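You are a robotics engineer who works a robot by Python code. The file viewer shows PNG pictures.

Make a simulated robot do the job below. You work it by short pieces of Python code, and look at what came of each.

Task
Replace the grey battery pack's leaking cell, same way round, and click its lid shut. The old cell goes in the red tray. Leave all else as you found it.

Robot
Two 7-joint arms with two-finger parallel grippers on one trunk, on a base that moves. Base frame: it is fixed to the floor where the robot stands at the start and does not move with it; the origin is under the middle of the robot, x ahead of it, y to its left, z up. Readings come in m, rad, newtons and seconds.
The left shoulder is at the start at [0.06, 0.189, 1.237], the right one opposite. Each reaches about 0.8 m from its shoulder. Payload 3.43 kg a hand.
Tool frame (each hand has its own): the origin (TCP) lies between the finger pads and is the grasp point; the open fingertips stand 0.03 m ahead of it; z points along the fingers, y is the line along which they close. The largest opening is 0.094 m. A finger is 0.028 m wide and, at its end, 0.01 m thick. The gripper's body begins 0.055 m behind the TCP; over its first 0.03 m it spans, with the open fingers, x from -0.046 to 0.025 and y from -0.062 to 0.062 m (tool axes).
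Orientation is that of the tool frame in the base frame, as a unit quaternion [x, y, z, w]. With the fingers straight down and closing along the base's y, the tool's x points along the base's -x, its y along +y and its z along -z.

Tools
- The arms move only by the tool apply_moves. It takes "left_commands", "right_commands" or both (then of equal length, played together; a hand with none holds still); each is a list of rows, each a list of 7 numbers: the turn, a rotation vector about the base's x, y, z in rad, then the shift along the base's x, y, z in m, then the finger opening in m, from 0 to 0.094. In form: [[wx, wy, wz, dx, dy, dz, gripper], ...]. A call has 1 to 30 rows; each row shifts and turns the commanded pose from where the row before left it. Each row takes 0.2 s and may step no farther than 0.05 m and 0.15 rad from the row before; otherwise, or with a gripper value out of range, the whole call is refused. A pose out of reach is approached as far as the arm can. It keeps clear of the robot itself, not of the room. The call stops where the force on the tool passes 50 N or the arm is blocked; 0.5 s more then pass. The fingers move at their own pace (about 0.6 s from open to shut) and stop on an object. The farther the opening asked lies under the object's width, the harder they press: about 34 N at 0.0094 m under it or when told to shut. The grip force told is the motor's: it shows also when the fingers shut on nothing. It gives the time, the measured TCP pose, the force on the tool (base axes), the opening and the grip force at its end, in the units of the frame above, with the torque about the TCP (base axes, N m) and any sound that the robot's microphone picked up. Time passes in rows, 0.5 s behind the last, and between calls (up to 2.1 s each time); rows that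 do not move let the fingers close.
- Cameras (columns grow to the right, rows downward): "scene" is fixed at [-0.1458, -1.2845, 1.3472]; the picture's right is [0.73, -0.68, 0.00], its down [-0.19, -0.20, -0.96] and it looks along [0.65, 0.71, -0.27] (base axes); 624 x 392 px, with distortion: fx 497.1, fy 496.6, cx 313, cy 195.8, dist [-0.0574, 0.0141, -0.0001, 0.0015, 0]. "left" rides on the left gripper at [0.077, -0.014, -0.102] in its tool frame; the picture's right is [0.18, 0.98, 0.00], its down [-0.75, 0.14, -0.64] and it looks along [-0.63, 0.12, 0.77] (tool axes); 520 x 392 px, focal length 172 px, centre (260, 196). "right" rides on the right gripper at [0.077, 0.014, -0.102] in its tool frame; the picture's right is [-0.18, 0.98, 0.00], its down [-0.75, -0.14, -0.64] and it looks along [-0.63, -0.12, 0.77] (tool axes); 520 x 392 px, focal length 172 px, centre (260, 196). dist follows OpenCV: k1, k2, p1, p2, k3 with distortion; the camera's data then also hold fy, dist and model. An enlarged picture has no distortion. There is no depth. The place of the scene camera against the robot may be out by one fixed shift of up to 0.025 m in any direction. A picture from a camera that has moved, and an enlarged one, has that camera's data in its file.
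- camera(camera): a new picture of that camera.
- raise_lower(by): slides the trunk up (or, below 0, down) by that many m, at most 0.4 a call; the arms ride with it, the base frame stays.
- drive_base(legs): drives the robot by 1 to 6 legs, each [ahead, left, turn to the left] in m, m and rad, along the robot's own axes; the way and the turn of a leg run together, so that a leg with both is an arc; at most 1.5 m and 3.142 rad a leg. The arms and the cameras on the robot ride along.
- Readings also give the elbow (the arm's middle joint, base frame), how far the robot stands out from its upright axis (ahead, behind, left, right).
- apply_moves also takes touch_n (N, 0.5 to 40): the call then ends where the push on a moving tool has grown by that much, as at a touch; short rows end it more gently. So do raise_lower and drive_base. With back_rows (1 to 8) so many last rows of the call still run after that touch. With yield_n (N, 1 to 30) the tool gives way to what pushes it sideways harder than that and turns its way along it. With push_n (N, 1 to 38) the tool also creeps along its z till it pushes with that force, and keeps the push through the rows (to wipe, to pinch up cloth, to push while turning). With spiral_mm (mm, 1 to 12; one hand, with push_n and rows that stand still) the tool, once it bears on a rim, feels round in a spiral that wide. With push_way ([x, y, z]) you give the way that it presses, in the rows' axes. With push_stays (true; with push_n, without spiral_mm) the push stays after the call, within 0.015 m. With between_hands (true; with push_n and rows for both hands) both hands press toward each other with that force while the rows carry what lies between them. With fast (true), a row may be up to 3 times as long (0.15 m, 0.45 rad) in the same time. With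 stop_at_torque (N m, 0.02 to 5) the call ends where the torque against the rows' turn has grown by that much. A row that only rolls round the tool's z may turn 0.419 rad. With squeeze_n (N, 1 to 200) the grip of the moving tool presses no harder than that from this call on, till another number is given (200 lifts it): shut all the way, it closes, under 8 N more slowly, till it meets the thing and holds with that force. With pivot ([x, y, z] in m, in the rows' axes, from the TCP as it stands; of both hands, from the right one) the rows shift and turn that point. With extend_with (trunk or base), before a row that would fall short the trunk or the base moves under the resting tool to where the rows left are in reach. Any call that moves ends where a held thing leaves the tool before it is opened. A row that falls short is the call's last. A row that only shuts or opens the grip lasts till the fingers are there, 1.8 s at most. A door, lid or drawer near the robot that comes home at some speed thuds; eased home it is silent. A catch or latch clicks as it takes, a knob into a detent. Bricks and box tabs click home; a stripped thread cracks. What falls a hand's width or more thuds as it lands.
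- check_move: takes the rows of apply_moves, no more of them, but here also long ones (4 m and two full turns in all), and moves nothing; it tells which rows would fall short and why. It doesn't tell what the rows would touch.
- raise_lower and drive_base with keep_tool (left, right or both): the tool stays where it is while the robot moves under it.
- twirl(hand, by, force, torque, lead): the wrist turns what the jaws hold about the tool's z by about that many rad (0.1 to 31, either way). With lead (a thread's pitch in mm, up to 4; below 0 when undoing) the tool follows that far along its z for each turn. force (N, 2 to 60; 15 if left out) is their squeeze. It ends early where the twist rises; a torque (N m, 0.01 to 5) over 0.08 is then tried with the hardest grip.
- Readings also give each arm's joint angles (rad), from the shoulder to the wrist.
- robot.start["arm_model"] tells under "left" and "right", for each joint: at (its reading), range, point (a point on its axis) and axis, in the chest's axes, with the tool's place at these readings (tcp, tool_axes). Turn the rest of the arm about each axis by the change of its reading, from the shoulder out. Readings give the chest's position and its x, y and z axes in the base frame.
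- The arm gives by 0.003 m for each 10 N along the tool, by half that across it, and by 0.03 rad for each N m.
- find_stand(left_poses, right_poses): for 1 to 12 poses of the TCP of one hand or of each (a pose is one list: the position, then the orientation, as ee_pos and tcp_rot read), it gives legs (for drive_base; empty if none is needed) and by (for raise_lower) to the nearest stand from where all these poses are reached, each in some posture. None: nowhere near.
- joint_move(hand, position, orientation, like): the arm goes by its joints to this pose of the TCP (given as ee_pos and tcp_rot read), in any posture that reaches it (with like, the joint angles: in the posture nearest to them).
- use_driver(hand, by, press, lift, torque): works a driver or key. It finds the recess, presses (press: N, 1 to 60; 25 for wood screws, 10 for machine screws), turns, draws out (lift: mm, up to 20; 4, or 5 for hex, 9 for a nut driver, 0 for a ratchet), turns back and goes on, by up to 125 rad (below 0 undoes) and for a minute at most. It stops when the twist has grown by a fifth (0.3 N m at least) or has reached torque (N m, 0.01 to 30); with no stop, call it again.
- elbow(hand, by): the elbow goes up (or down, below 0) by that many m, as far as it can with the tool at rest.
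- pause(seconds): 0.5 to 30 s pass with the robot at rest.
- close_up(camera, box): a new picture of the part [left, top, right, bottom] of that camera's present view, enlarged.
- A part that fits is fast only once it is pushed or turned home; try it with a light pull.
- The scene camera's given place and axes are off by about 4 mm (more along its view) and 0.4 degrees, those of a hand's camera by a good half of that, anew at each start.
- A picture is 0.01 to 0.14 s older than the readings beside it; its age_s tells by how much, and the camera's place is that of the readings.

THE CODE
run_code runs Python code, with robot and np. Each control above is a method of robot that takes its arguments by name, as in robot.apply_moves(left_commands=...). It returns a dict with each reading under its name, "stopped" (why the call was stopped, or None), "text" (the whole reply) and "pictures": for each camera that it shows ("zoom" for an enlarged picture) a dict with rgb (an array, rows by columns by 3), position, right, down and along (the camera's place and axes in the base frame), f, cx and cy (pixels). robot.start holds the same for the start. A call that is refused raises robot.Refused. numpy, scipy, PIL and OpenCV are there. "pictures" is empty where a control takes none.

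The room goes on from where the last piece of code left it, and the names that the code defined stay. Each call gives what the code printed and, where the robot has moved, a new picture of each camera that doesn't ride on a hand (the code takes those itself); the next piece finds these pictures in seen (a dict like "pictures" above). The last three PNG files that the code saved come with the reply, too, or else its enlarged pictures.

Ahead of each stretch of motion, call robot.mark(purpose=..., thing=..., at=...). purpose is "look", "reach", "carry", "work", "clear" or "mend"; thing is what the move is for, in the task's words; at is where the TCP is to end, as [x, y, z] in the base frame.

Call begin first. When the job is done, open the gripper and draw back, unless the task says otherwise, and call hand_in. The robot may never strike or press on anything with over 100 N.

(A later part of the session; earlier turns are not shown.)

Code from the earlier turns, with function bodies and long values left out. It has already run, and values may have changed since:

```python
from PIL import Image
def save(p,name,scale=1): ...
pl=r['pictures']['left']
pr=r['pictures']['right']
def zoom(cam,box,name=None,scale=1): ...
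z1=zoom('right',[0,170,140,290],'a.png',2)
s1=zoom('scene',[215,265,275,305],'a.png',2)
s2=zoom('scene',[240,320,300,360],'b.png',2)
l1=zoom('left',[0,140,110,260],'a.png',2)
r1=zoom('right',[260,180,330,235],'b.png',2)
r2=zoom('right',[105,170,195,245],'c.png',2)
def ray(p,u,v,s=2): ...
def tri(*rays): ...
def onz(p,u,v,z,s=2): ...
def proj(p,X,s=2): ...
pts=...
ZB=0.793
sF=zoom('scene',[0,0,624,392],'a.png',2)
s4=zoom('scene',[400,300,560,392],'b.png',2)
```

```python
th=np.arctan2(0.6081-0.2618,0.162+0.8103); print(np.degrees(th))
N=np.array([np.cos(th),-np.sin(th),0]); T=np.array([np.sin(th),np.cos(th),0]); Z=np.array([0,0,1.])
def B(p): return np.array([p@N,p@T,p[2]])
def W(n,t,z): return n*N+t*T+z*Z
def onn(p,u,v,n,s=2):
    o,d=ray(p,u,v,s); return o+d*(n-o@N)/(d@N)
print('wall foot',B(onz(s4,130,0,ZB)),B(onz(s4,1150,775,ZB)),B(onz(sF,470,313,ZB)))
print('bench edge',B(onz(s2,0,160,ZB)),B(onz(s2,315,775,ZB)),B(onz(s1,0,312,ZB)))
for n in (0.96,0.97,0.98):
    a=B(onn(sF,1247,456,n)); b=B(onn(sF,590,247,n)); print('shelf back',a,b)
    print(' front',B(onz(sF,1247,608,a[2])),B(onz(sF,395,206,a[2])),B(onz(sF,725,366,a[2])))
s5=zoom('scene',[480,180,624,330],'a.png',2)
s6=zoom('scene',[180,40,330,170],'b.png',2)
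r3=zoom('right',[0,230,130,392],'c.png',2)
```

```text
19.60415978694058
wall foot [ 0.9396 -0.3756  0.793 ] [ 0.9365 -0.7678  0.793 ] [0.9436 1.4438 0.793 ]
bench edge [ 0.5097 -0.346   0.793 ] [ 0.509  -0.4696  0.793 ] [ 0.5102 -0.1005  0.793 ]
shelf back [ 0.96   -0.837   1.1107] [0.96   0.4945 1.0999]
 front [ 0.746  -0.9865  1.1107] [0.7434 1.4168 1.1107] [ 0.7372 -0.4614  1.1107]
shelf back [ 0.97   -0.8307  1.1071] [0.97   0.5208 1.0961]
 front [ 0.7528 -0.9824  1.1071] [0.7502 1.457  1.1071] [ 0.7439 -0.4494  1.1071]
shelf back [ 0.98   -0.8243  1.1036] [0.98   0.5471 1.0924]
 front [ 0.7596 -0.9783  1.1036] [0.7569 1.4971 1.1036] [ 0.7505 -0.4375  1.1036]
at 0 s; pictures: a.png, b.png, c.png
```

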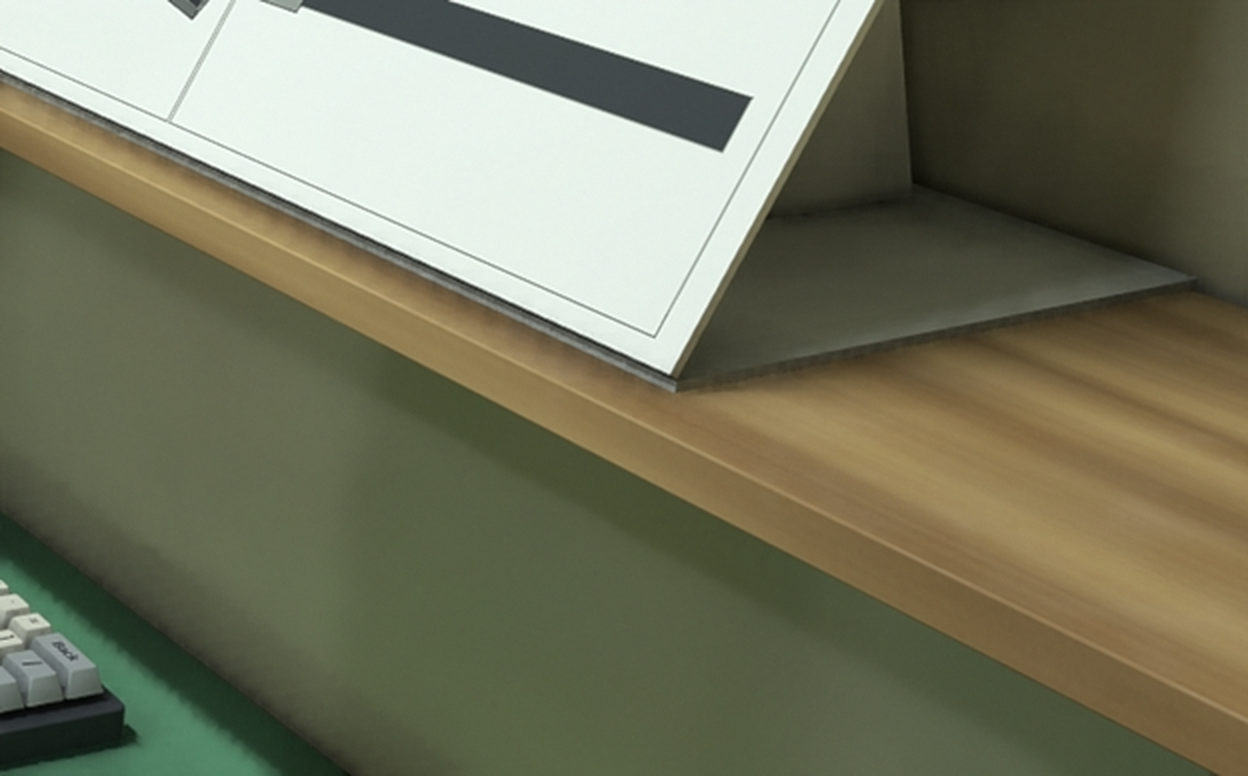

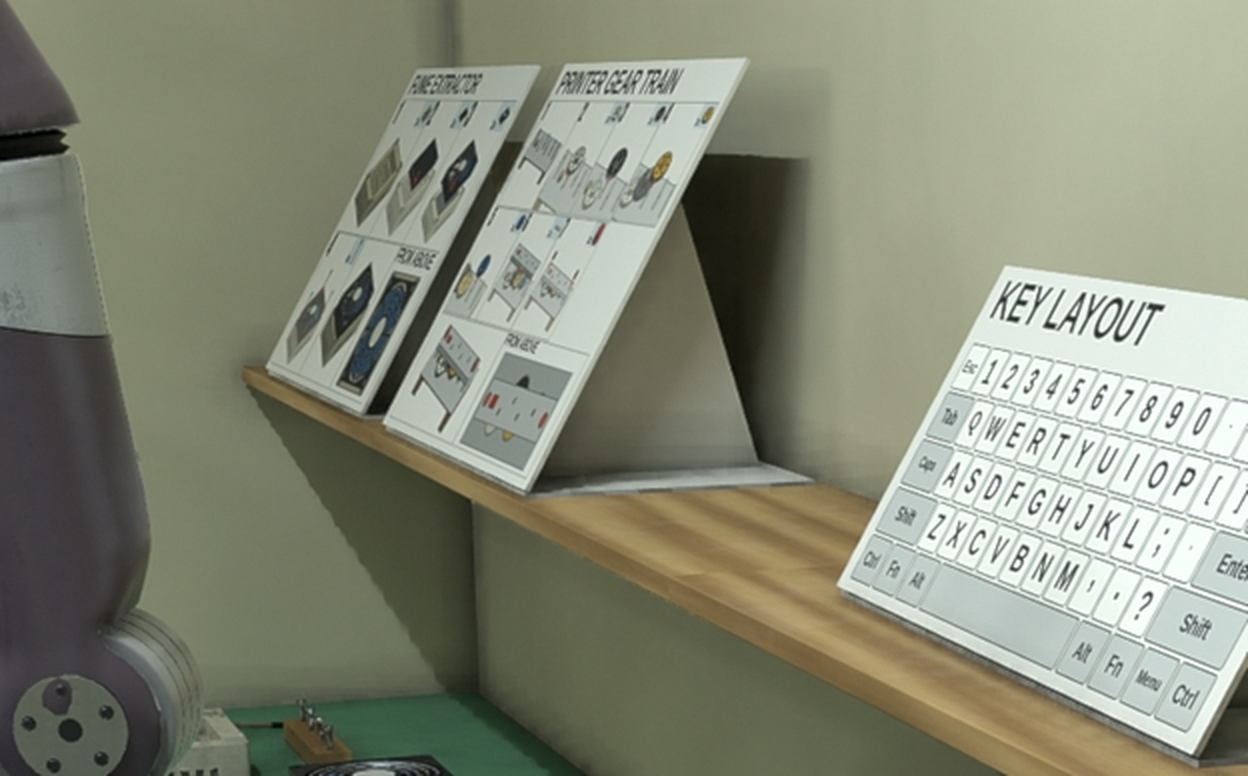

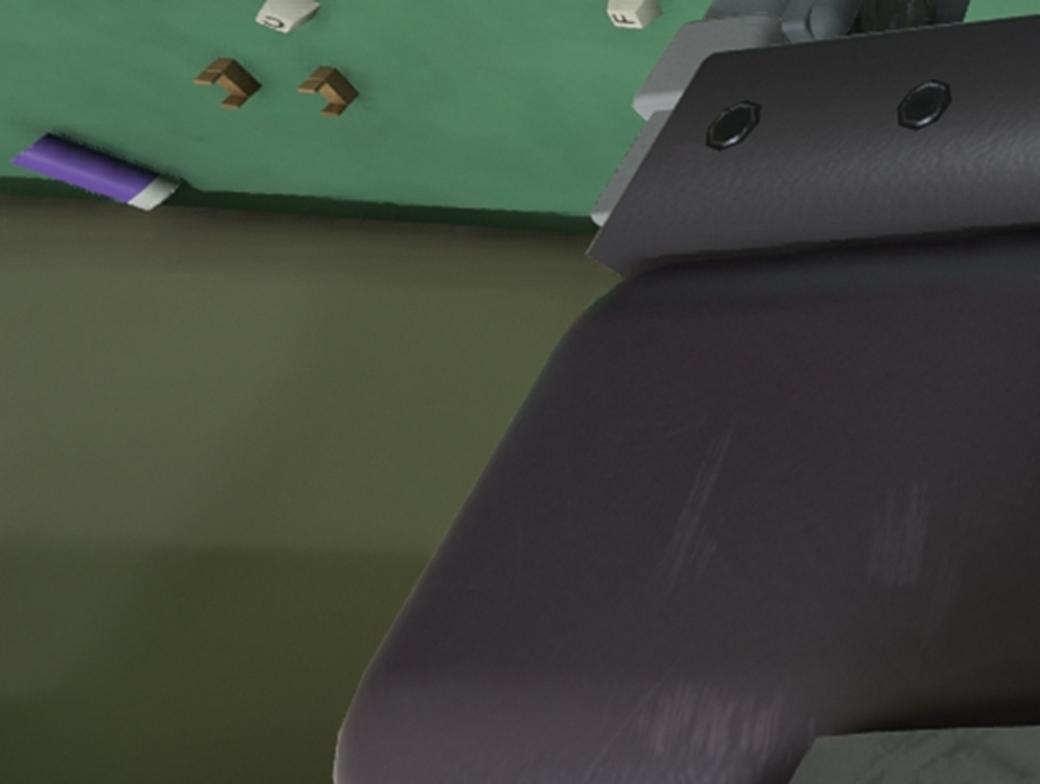

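```python
g1=zoom('scene',[80,130,220,285],'a.png',2)
g2=zoom('scene',[135,220,215,285],'b.png',2)
g3=zoom('scene',[95,190,175,250],'c.png',2)
from scipy.spatial.transform import Rotation as Ro
st=robot.start
for h,g in (('right',g2),('left',g3)):
    R=Ro.from_quat(st[h+'_tcp_rot']).as_matrix(); p=np.array(st[h+'_ee_pos'])
    for y in (-0.057,-0.047,0.047,0.057):
        print(h,y,[proj(g,p+R@np.array([x,y,0.03])).round(0) for x in (0.014,-0.014)])
```

```text
right -0.057 [array([682., 616.]), array([829., 570.])]
right -0.047 [array([653., 598.]), array([800., 552.])]
right 0.047 [array([404., 438.]), array([546., 398.])]
right 0.057 [array([379., 422.]), array([521., 383.])]
left -0.057 [array([620., 601.]), array([751., 569.])]
left -0.047 [array([600., 589.]), array([730., 557.])]
left 0.047 [array([417., 475.]), array([544., 447.])]
left 0.057 [array([399., 464.]), array([525., 436.])]
at 0 s; pictures: a.png, b.png, c.png
```

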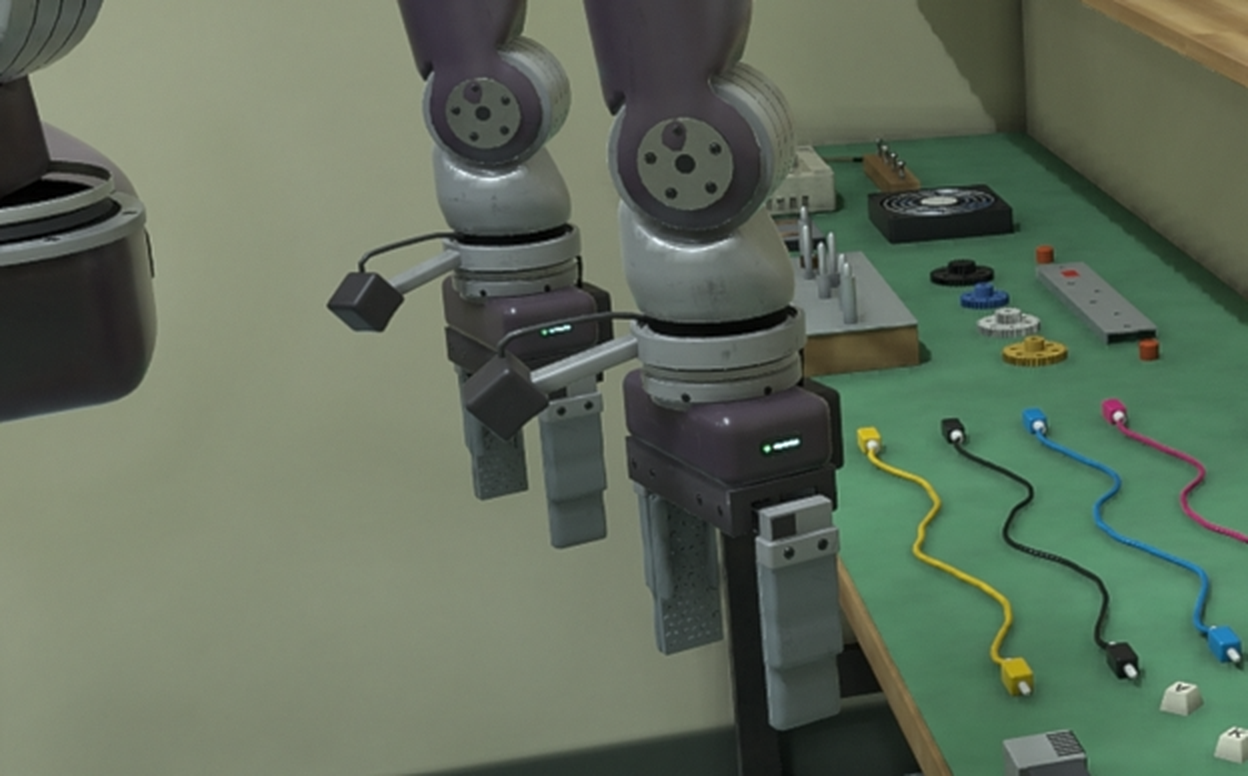

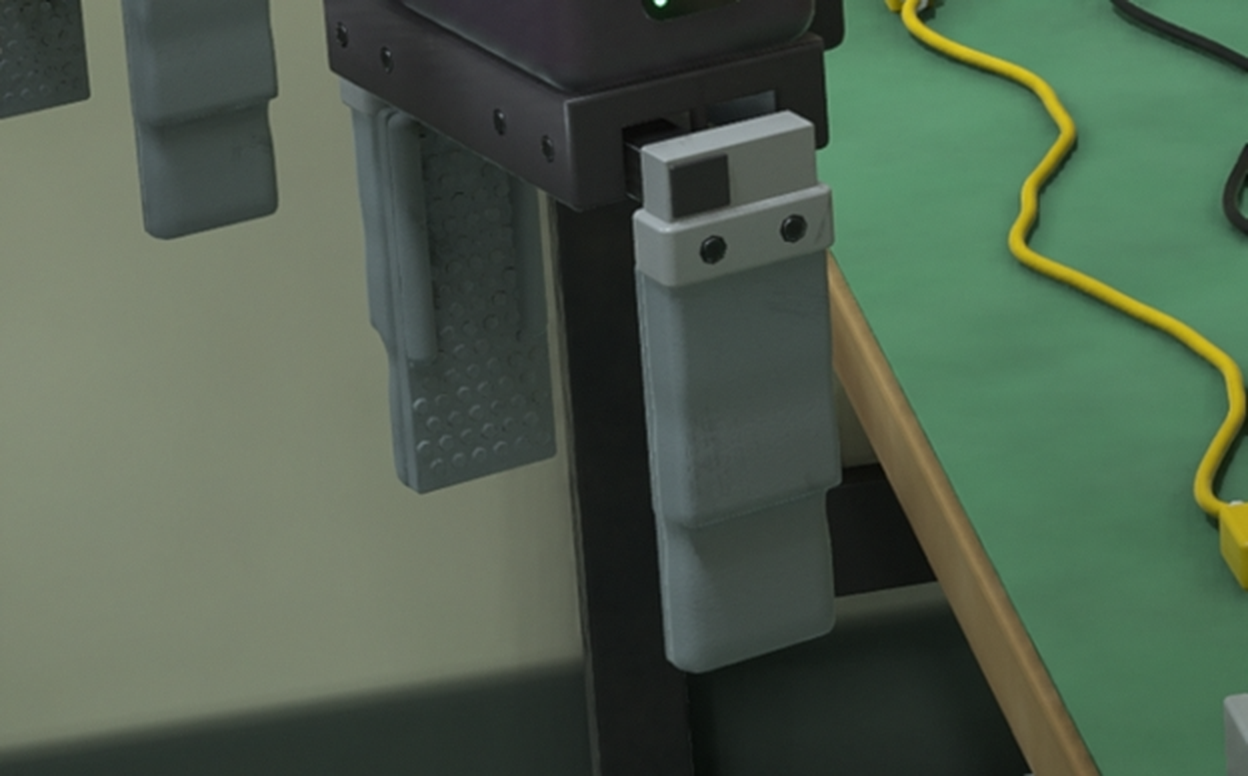

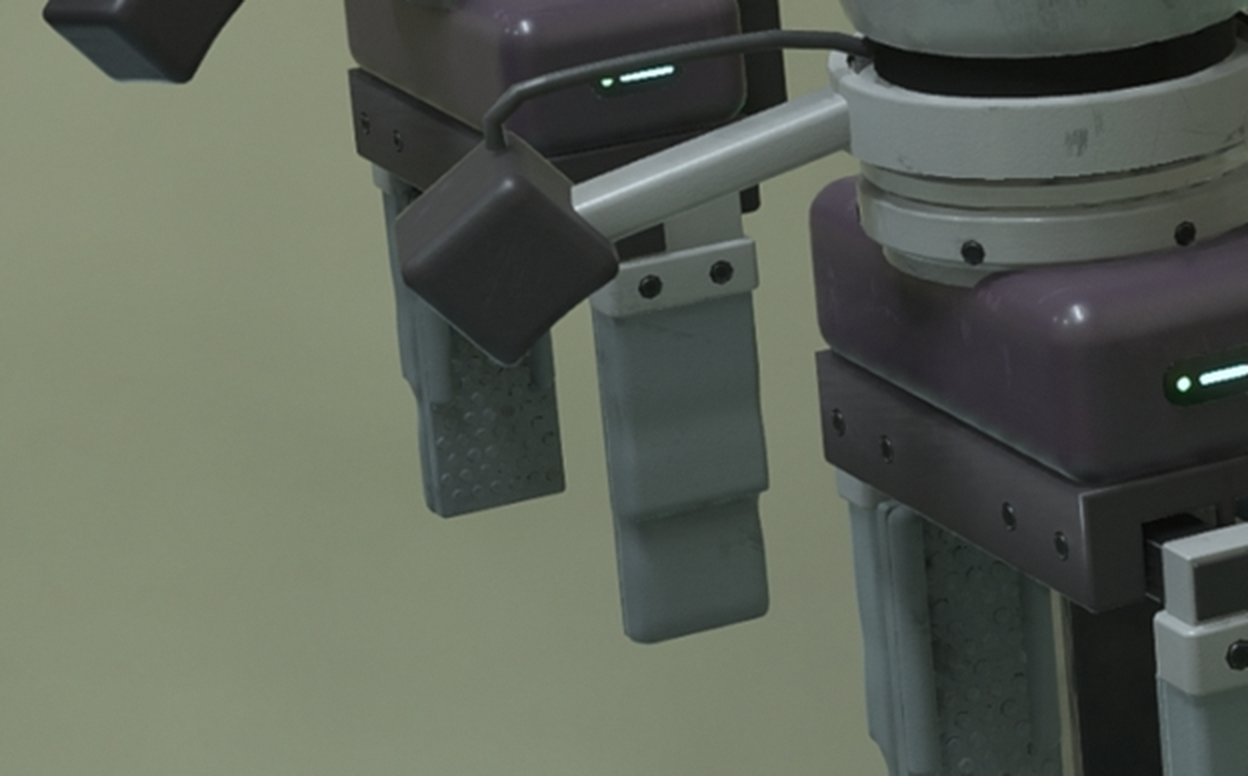

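```python
from PIL import ImageDraw
def pose(r,h): return np.array(r[h+'_ee_pos']),Ro.from_quat(r[h+'_tcp_rot']).as_matrix()
def draw(p,name,lines=(),pts=(),s=2,col=(255,0,0)):
    im=Image.fromarray(p['rgb']); im=im.resize((im.width*s,im.height*s),Image.LANCZOS); d=ImageDraw.Draw(im)
    for L in lines: d.line([tuple(proj(p,X,s)) for X in L],fill=col,width=1)
    for X in pts:
        u,v=proj(p,X,s); d.line([u-5,v,u+5,v],fill=(255,255,0)); d.line([u,v-5,u,v+5],fill=(255,255,0))
    im.save(name)
def fingerlines(r,h):
    p,R=pose(r,h); w=r[h+'_width']/2; out=[]
    for sg in (-1,1):
        out.append([p+R@np.array(q) for q in [(0.014,sg*w,0.0),(0.014,sg*w,0.03),(-0.014,sg*w,0.03),(-0.014,sg*w,0.0)]])
        out.append([p+R@np.array(q) for q in [(0.014,sg*w,0.03),(0.014,sg*(w+.01),0.03),(0.014,sg*(w+.01),0.01)]])
    return out
fr=zoom('right',[175,130,345,230]); draw(fr,'a.png',fingerlines(st,'right'),s=3)
fl=zoom('left',[175,130,345,230]); draw(fl,'b.png',fingerlines(st,'left'),s=3)
```

```text
at 0 s; pictures: a.png, b.png
```

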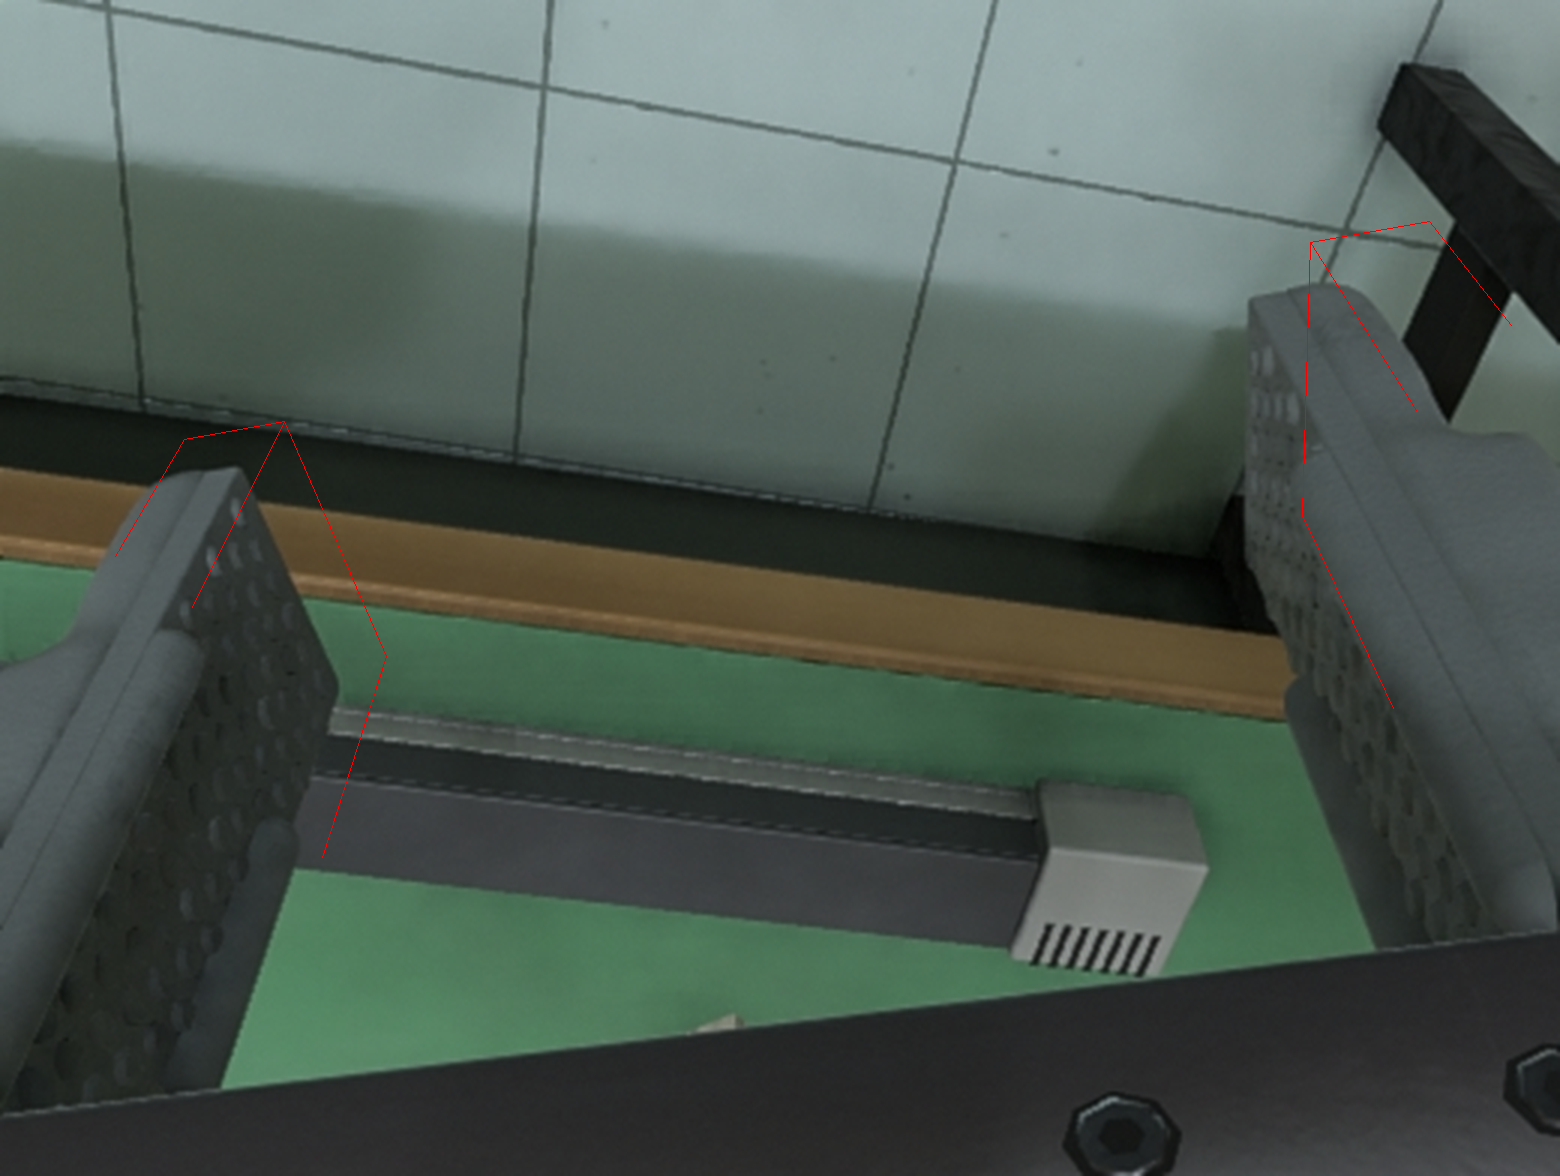

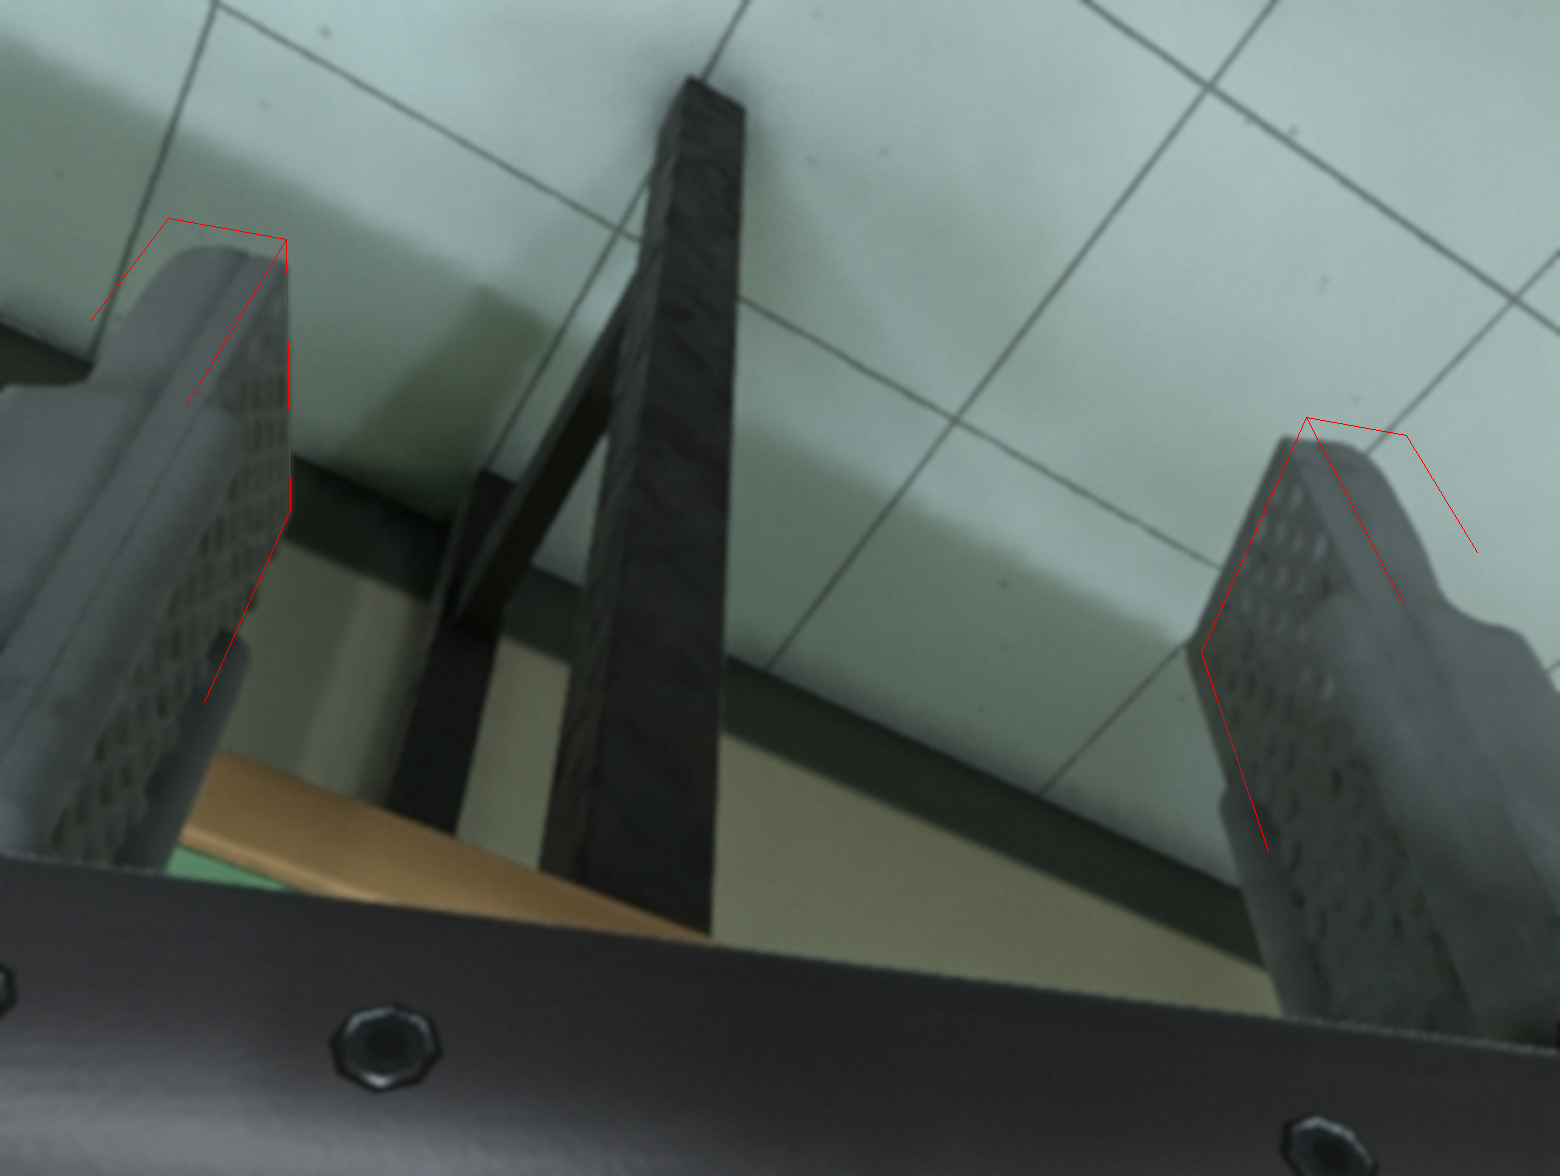

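```python
print(st['right_tcp_rot'],st['right_ee_pos'],st['left_tcp_rot'])
def camR(p): return np.array([p['right'],p['down'],p['along']]).T
for h,p in (('right',pr),('left',pl)):
    P,R=pose(st,h); print(R.T@(p['position']-P)); print((R.T@camR(p)).T)
br=zoom('right',[115,140,405,300],'a.png',3)
bl=zoom('left',[115,140,405,300],'b.png',3)
```

```text
[0.0, 1.0, 0.001, 0.0] [0.2915, -0.3728, 0.9564] [0.0, 1.0, 0.001, -0.001]
[ 0.0765  0.0124 -0.1023]
[[-0.1854  0.9826  0.0018]
 [-0.7538 -0.141  -0.6418]
 [-0.6304 -0.1203  0.767 ]]
[ 0.0763 -0.0146 -0.103 ]
[[ 0.1835  0.983   0.0021]
 [-0.7527  0.1419 -0.6428]
 [-0.6322  0.1163  0.7661]]
at 0 s; pictures: a.png, b.png
```

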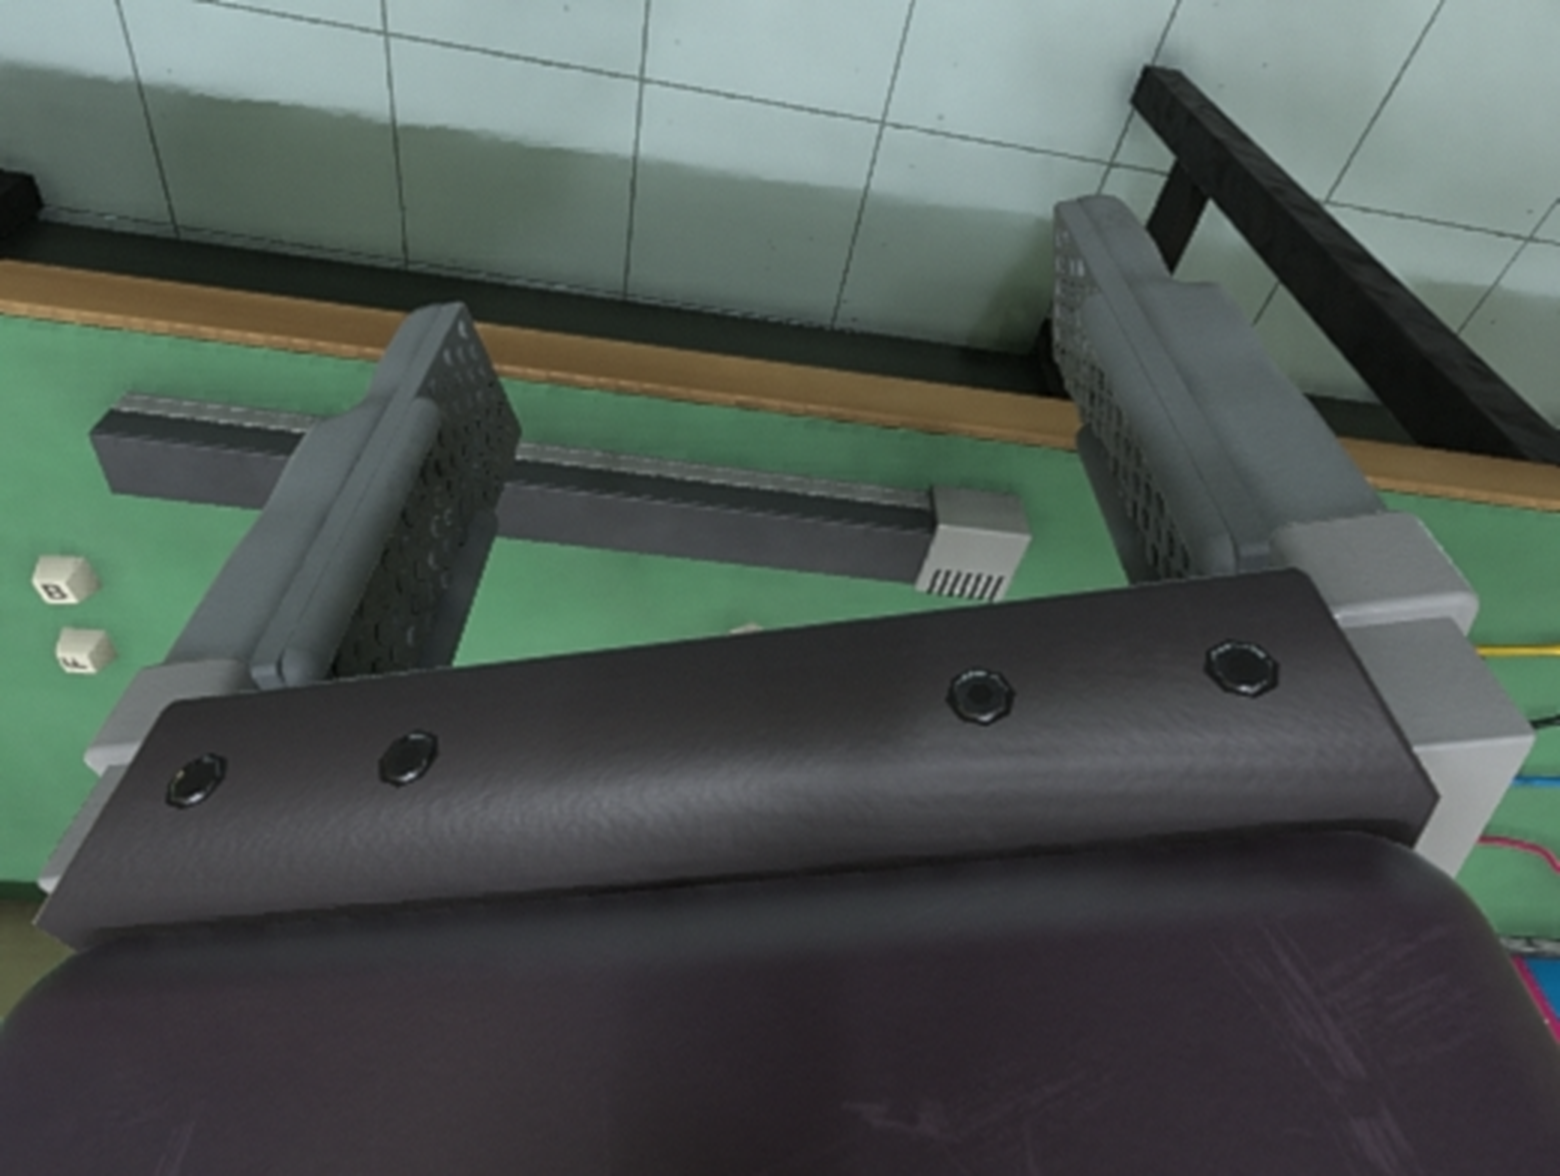

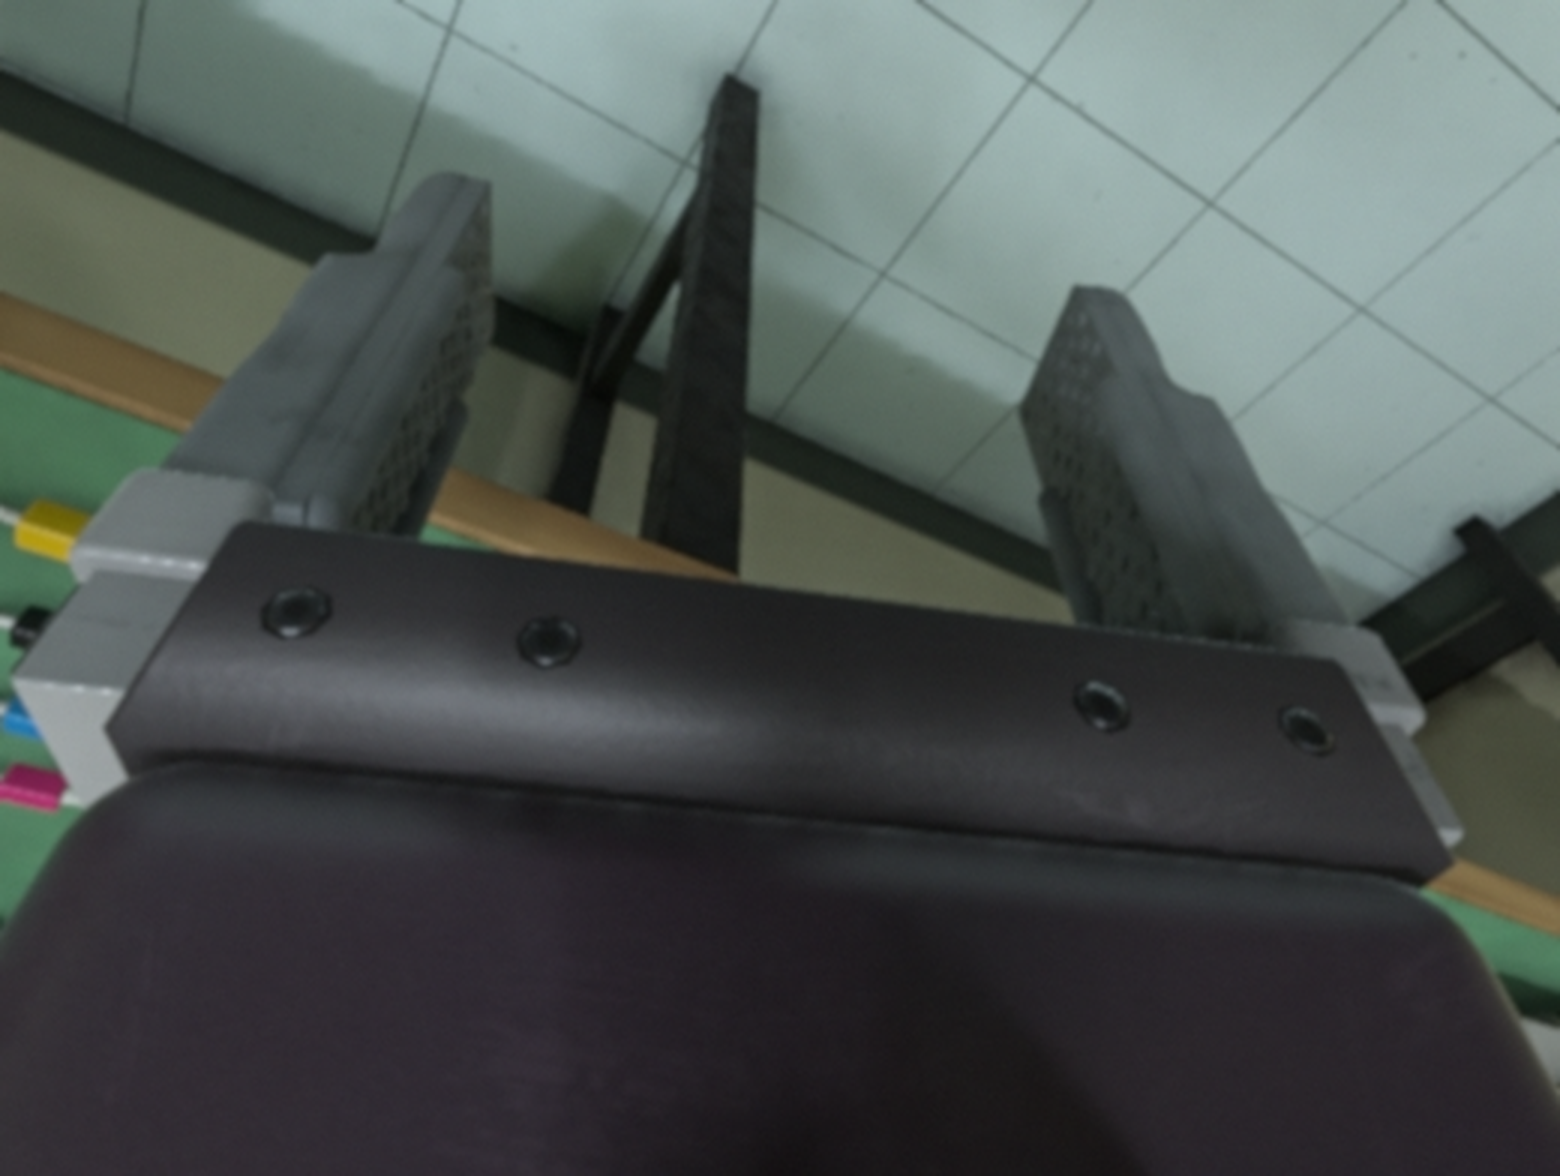

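```python
r=robot.camera(camera='right'); print(r['text'], [k for k in r])
from scipy.optimize import least_squares
def nom(h):
    sg=1 if h=='right' else -1
    al=np.array([-0.6308,-sg*0.1185,0.7668]); al/=np.linalg.norm(al)
    ri=np.array([-sg*0.1846,0.9828,0]); ri-=al*(ri@al); ri/=np.linalg.norm(ri)
    return np.array([0.0768,sg*0.014,-0.1023]),np.array([ri,np.cross(al,ri),al]).T
NOM={h:nom(h) for h in ('left','right')}
PAR={};PRI={};OBS=[]
def par(k,v,sig=None):
    PAR[k]=np.atleast_1d(np.array(v,float))
    if sig is not None: PRI[k]=(PAR[k].copy(),np.array(sig,float))
for c in ('left','right'): par(c+'_t',[0,0,0],0.0028); par(c+'_r',[0,0,0],0.004)
par('scene_t',[0,0,0],0.015); par('scene_r',[0,0,0],0.007)
def cor(p,c,P=None,tool=False):
    P=P or PAR
    if tool: o,R=NOM[c]
    else: o,R=np.array(p['position']),camR(p)
    o=o+R@P[c+'_t']; R=R@Ro.from_rotvec(P[c+'_r']).as_matrix()
    q=dict(p); q.update(position=o,right=R[:,0],down=R[:,1],along=R[:,2]); return q
def ob(p,c,uv,fn,s=2,sig=0.0005,tool=False,tag=''): OBS.append((p,c,uv,fn,s,sig,tool,tag))
def res1(o,P):
    p,c,uv,fn,s,sig,tool,tag=o
    q=cor(p,c,P,tool); X=fn(P); oo,d=ray(q,*uv,s=s)
    return np.cross(X-oo,d)
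def solve(verbose=True):
    ks=list(PAR); sz=[len(PAR[k]) for k in ks]
    def un(x):
        P={};i=0
        for k,n in zip(ks,sz): P[k]=x[i:i+n]; i+=n
        return P
    def f(x):
        P=un(x)
        return np.concatenate([res1(o,P)/o[5] for o in OBS]+[(P[k]-m)/s for k,(m,s) in PRI.items()])
    sol=least_squares(f,np.concatenate([PAR[k] for k in ks]),loss='soft_l1',f_scale=2,x_scale=0.001)
    PAR.update(un(sol.x)); sd=un(np.sqrt(np.diag(np.linalg.pinv(sol.jac.T@sol.jac))))
    if verbose:
        for k in ks: print(k,PAR[k],'+-',sd[k])
        print([(o[1][0]+o[7],round(1000*np.linalg.norm(res1(o,PAR)),1)) for o in OBS])
par('hw',0.013,0.001); par('tip',0.03,0.0004); par('gap',0,0.0004)
par('scr',[0.024,0.022,0.04,-0.064],0.01)
def tipf(sx,sy,w): return lambda P: np.array([sx*P['hw'][0],sy*(w/2+P['gap'][0]),P['tip'][0]])
def scrf(i): return lambda P: np.array([P['scr'][0],[-P['scr'][2],-P['scr'][1],P['scr'][1],P['scr'][2]][i],P['scr'][3]])
for c,p,L in (('right',fr,[(238,467),(339,691),(1250,299),(1246,565)]),('left',fl,[(286,261),(291,514),(1284,437),(1186,651)])):
    for uv,(sx,sy) in zip(L,[(1,-1),(-1,-1),(1,1),(-1,1)]): ob(p,c,uv,tipf(sx,sy,0.094),3,0.0002,True,'tip')
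for c,p,L in (('right',br,[(195,780),(408,758),(980,697),(1242,669)]),('left',bl,[(296,612),(548,642),(1103,707),(1306,731)])):
    for i,uv in enumerate(L): ob(p,c,uv,scrf(i),3,0.0001,True,'scr')
def toolpose(p,c):
    o,R=NOM[c]; Rt=camR(p)@R.T; return np.array(p['position'])-Rt@o,Rt
def intool(fn,pR): return lambda P: pR[0]+pR[1]@fn(P)
TR=toolpose(pr,'right');TL=toolpose(pl,'left'); print(TR[0],TL[0])
ob(g2,'scene',(420,493),intool(tipf(1,1,.094),TR),tag='rt');ob(g2,'scene',(556,455),intool(tipf(-1,1,.094),TR),tag='rt')
ob(g3,'scene',(444,518),intool(tipf(1,1,.094),TL),tag='lt');ob(g3,'scene',(566,490),intool(tipf(-1,1,.094),TL),tag='lt')
for i,uv in enumerate([(547,148),(500,122),(387,59),(342,35)]): ob(g2,'scene',uv,intool(scrf(i),TR),tag='rs')
for i,uv in ((2,(398,140)),(3,(365,124))): ob(g3,'scene',uv,intool(scrf(i),TL),tag='ls')
# pack model: origin head centre; a: across (into wall), b: along (to the left)
par('pk',[0.475,-0.337,th]); par('zb',0.793); par('head',[0.017,0.017,0.022]); par('lid',[0.013,0.018,0.30,0.023,0.010])
def PK(P,a,b,z,k='pk'):
    x,y,t=P[k]; return np.array([x+a*np.cos(t)+b*np.sin(t),y-a*np.sin(t)+b*np.cos(t),P['zb'][0]+z])
def headf(sa,sb,top,k='pk'): return lambda P: PK(P,sa*P['head'][0],sb*P['head'][1],P['head'][2] if top else 0.0005,k)
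def lidf(sa,end,lev,k='pk'): return lambda P: PK(P,sa*P['lid'][0],-P['lid'][1+end],[0,P['lid'][4],P['lid'][3]][lev],k)
for (k,(a,b,c)),arg in zip(pts.items(),[(-1,1,1),(1,1,1),(-1,-1,1),(1,-1,1),(-1,1,0),(-1,-1,0)]):
    ob(l1,'left',a,headf(*arg),sig=0.0008,tag='h');ob(r1,'right',b,headf(*arg),sig=0.0007,tag='h');ob(s1,'scene',c,headf(*arg),sig=0.0007,tag='h')
for (b,c),arg in zip([((327,222),(524,470)),((371,339),(774,413)),((402,141),(530,670)),((371,173),(527,584))],[(-1,1,2),(1,1,2),(-1,1,0),(-1,1,1)]):
    ob(r2,'right',b,lidf(*arg),tag='t');ob(s2,'scene',c,lidf(*arg),tag='t',sig=0.0003)
ob(s2,'scene',(778,612),lidf(1,1,0),sig=0.0003);ob(s2,'scene',(776,531),lidf(1,1,1),sig=0.0003)
ob(s1,'scene',(339,377),lidf(-1,0,2),sig=0.0003);ob(s1,'scene',(543,340),lidf(1,0,2),sig=0.0003);ob(r1,'right',(423,426),lidf(-1,0,2));ob(r1,'right',(378,560),lidf(1,0,2))
def free(k,*L,sig=0.0007):
    par(k,tri(*[ray(cor(p,c),*uv,s=s) for p,c,uv,s in L])[0])
    for p,c,uv,s in L: ob(p,c,uv,(lambda P,k=k:P[k]),s,sig,tag=k)
free('A',(l1,'left',(578,558),2),(s1,'scene',(938,65),2))
free('K',(l1,'left',(294,500),2),(s1,'scene',(1155,243),2))
free('ypin',(l1,'left',(729,427),2),(s1,'scene',(339,88),2))
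solve()
```

```text
taken ['stopped', 'text', 'taken', 'pictures']
[ 0.2917 -0.3746  0.9564] [ 0.3515 -0.0102  0.9167]
left_t [ 0.     -0.     -0.0054] +- [0.0002 0.0005 0.0007]
left_r [-0.0044 -0.0007  0.0001] +- [0.0027 0.0015 0.0011]
right_t [ 0.0027 -0.0028 -0.0029] +- [0.0002 0.0004 0.0006]
right_r [ 0.0031  0.0043 -0.0045] +- [0.0023 0.0016 0.0011]
scene_t [ 0.0059 -0.0099 -0.0096] +- [0.0013 0.0015 0.0031]
scene_r [ 0.0026 -0.0046 -0.0054] +- [0.0015 0.001  0.0019]
hw [0.0137] +- [0.0001]
tip [0.0301] +- [0.0004]
gap [0.0006] +- [0.0002]
scr [ 0.0242  0.0215  0.0391 -0.0633] +- [0.0004 0.0002 0.0003 0.0005]
pk [ 0.4675 -0.3322  0.3444] +- [0.0006 0.0004 0.0011]
zb [0.7996] +- [0.0008]
head [0.0171 0.017  0.0224] +- [0.0002 0.0002 0.0004]
lid [0.0133 0.0186 0.3006 0.0232 0.0098] +- [0.0001 0.0004 0.0007 0.0003 0.0003]
A [ 0.5783 -0.297   0.8107] +- [0.001  0.0008 0.0011]
K [ 0.5655 -0.3626  0.8107] +- [0.001  0.0009 0.0011]
ypin [ 0.5179 -0.239   0.8065] +- [0.0009 0.0008 0.001 ]
[('rtip', np.float64(0.1)), ('rtip', np.float64(0.2)), ('rtip', np.float64(0.2)), ('rtip', np.float64(1.0)), ('ltip', np.float64(0.1)), ('ltip', np.float64(0.2)), ('ltip', np.float64(0.3)), ('ltip', np.float64(0.4)), ('rscr', np.float64(0.1)), ('rscr', np.float64(0.0)), ('rscr', np.float64(0.0)), ('rscr', np.float64(0.1)), ('lscr', np.float64(0.1)), ('lscr', np.float64(0.0)), ('lscr', np.float64(0.1)), ('lscr', np.float64(0.1)), ('srt', np.float64(0.2)), ('srt', np.float64(0.4)), ('slt', np.float64(0.2)), ('slt', np.float64(0.1)), ('srs', np.float64(0.1)), ('srs', np.float64(0.2)), ('srs', np.float64(0.2)), ('srs', np.float64(0.1)), ('sls', np.float64(0.3)), ('sls', np.float64(0.1)), ('lh', np.float64(0.6)), ('rh', np.float64(0.4)), ('sh', np.float64(0.2)), ('lh', np.float64(0.1)), ('rh',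 np.float64(0.1)), ('sh', np.float64(0.3)), ('lh', np.float64(0.6)), ('rh', np.float64(0.5)), ('sh', np.float64(0.3)), ('lh', np.float64(0.5)), ('rh', np.float64(0.5)), ('sh', np.float64(0.3)), ('lh', np.float64(0.2)), ('rh', np.float64(0.6)), ('sh', np.float64(0.2)), ('lh', np.float64(0.5)), ('rh', np.float64(0.2)), ('sh', np.float64(0.3)), ('rt', np.float64(0.2)), ('st', np.float64(0.1)), ('rt', np.float64(0.3)), ('st', np.float64(0.0)), ('rt', np.float64(0.2)), ('st', np.float64(0.0)), ('rt', np.float64(0.0)), ('st', np.float64(0.2)), ('s', np.float64(0.1)), ('s', np.float64(0.2)), ('s', np.float64(0.1)), ('s', np.float64(0.2)), ('r', np.float64(0.5)), ('r', np.float64(0.4)), ('lA', np.float64(0.1)), ('sA', np.float64(0.1)), ('lK', np.float64(0.0)), ('sK', np.float64(0.0)), ('lypin', np.float64(0.5)), ('sypin', np.float64(0.5))]
at 0 s; pictures: none, as the robot has not moved
```

```python
ZB=0.7996
S=lambda p:cor(p,'scene'); RC=lambda p:cor(p,'right'); LC=lambda p:cor(p,'left')
print('edge',B(onz(S(s2),0,160,ZB)),B(onz(S(s2),315,775,ZB)),B(onz(S(s1),0,312,ZB)),[B(onz(RC(pr),u,v,ZB)) for u,v in [(0,307),(1039,438)]])
print('wall foot',B(onz(S(s4),130,0,ZB)),B(onz(S(s4),1150,775,ZB)),B(onz(S(sF),470,313,ZB)))
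for k,(u,v,z) in {'cell L':(45,590,0.8087),'cell R':(225,652,0.8087),'tray corner':(122,305,ZB),'cradle1':(320,500,ZB+.006),'cradle2':(460,510,ZB+.006),'E':(150,155,ZB+.004),'M':(505,305,ZB+.004),'C':(395,400,ZB+.004),'B':(835,315,ZB+.004),'F':(858,400,ZB+.004),'back1':(0,655,ZB),'back2':(800,708,ZB)}.items():
    print(k,B(onz(RC(z1),u,v,z)))
print('R',B(onz(S(s1),1115,604,ZB)),B(onz(S(s1),1235,633,ZB)),'K',B(onz(S(s1),1065,332,ZB)))
print('kbd',B(onz(S(sF),750,653,ZB)),B(onz(S(sF),650,545,ZB)))
print('head',B(PK(PAR,0,0,0)),'tail',B(PK(PAR,0,-0.3006,0)))
a=B(onn(S(s5),1247,307,0.94)); print('shelf back',a, B(onn(S(s6),880,503,0.94)))
print(B(onz(S(s5),1247,718,a[2])),B(onz(S(s5),0,108,a[2])),B(onz(S(s6),245,368,a[2])))
n0=B(onz(S(s5),1247,718,a[2]))[0]; print('under',B(onn(S(s5),1180,775,n0)),B(onn(S(s5),0,147,n0)))
print('feet',B(onz(RC(pr),200,178,0.0)),B(onz(RC(pr),660,255,0.0)))
def RT(xdir,zdir):
    z=np.array(zdir,float); z/=np.linalg.norm(z); x=np.array(xdir,float); x=x-z*(x@z); x/=np.linalg.norm(x)
    return np.array([x,np.cross(z,x),z]).T
def Q(R): return Ro.from_matrix(R).as_quat().tolist()
al=np.radians(35)
RL=RT(T,-np.sin(al)*T-np.cos(al)*Z); RR=RT(-T,-Z)
print(robot.find_stand(left_poses=[list(W(0.552,-0.14,0.835))+Q(RL)],right_poses=[list(W(0.552,-0.24,0.843))+Q(RR),list(W(0.552,-0.42,0.843))+Q(RR)])['text'])
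```

```text
edge [ 0.5127 -0.3403  0.7996] [ 0.5126 -0.4657  0.7996] [ 0.5118 -0.091   0.7996] [array([ 0.5108, -0.662 ,  0.7996]), array([0.5045, 0.3439, 0.7996])]
wall foot [ 0.9507 -0.3646  0.7996] [ 0.9495 -0.7638  0.7996] [0.9458 1.4938 0.7996]
cell L [ 0.8613 -0.8786  0.8087]
cell R [ 0.908  -0.8391  0.8087]
tray corner [ 0.6737 -0.7391  0.7996]
cradle1 [ 0.7764 -0.7312  0.8056]
cradle2 [ 0.7751 -0.6814  0.8056]
E [ 0.5955 -0.6781  0.8036]
M [ 0.6482 -0.6081  0.8036]
C [ 0.7078 -0.6713  0.8036]
B [ 0.6359 -0.503   0.8036]
F [ 0.6815 -0.5091  0.8036]
back1 [ 0.9493 -0.9653  0.7996]
back2 [ 0.9467 -0.6157  0.7996]
R [ 0.6239 -0.2276  0.7996] [ 0.6353 -0.2406  0.7996] K [ 0.6418 -0.151   0.7996]
kbd [ 0.7773 -0.4698  0.7996] [ 0.7879 -0.1786  0.7996]
head [ 0.5519 -0.156   0.7996] tail [ 0.5512 -0.4566  0.7996]
shelf back [ 0.94   -0.8648  1.1241] [0.94   0.4054 1.1228]
[ 0.7351 -1.0071  1.1241] [ 0.7342 -0.5816  1.1241] [0.733  1.4641 1.1241]
under [ 0.7351 -0.9974  1.1069] [ 0.7351 -0.5815  1.1104]
feet [ 0.5984 -1.0745  0.    ] [0.5905 0.2038 0.    ]
legs: [[0.15, -0.15, 0.0]]
by: 0.0
at 0 s; pictures: scene
```

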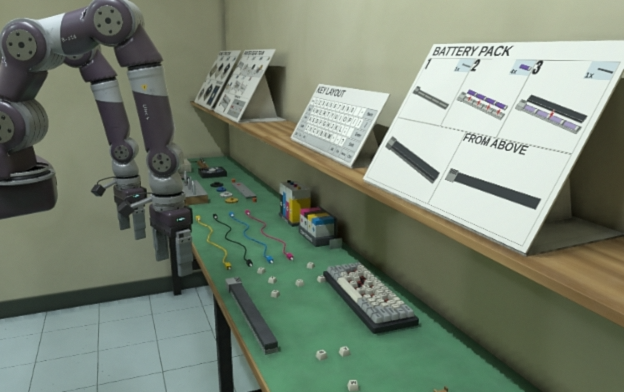

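```python
def leg_to(r,n,t,hd):
    x,y,h=r['robot x, y, heading']; D=W(n,t,0)[:2]-np.array([x,y]); a=hd-h
    c,s=np.cos(h+a/2),np.sin(h+a/2); k=1 if abs(a)<1e-6 else (a/2)/np.sin(a/2)
    return [float(k*(c*D[0]+s*D[1])),float(k*(-s*D[0]+c*D[1])),float(a)]
robot.mark(purpose='reach',thing="grey battery pack",at=W(0.46,-0.65,0.956).tolist())
cur=robot.drive_base(legs=[leg_to(st,0.17,-0.28,-th)]); print(cur['text'])
pl2=robot.camera(camera='left')['pictures']['left']; save(pl2,'a.png',2)
pr2=robot.camera(camera='right')['pictures']['right']; save(pr2,'b.png',2)
for h in ('left','right'): print(h,B(pose(cur,h)[0]))
```

```text
time: 2.6
left_ee_pos: [0.3913, -0.4499, 0.9169]
left_tcp_rot: [0.173, 0.985, 0.002, -0.001]
left_contact_force: [0.9, 0.1, -0.2]
left_moment: [-0.01, -0.02, -0.01]
left_width: 0.094
left_gripper_force: 0.1
left_joint angles: [-0.599, 0.684, 0.548, 1.705, -0.002, 0.206, 0.6]
left_elbow: [0.3393, -0.3762, 1.3814]
right_ee_pos: [0.2124, -0.7724, 0.9552]
right_tcp_rot: [0.173, 0.985, 0.002, -0.001]
right_contact_force: [-0.1, 0.2, 0.3]
right_moment: [-0.03, 0.01, -0.05]
right_width: 0.0939
right_gripper_force: 0.1
right_joint angles: [0.672, 0.4, 0.702, 1.887, 0.002, 0.154, -0.674]
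right_elbow: [0.1718, -0.7065, 1.4252]
trunk travel left (down, up): [-0.809, 0.181]
robot x, y, heading: [0.0627, -0.3169, -0.346]
stands out: [0.403, 0.255, 0.277, 0.436]
chest position: [0.066, -0.3242, 1.2376]
chest axes: [[0.9403, -0.3404, -0.0017], [0.3404, 0.9403, 0.0022], [0.0009, -0.0026, 1.0]]
left [ 0.5196 -0.2925  0.9169]
right [ 0.4592 -0.6564  0.9552]
at 3 s; pictures: scene, a.png, b.png
```

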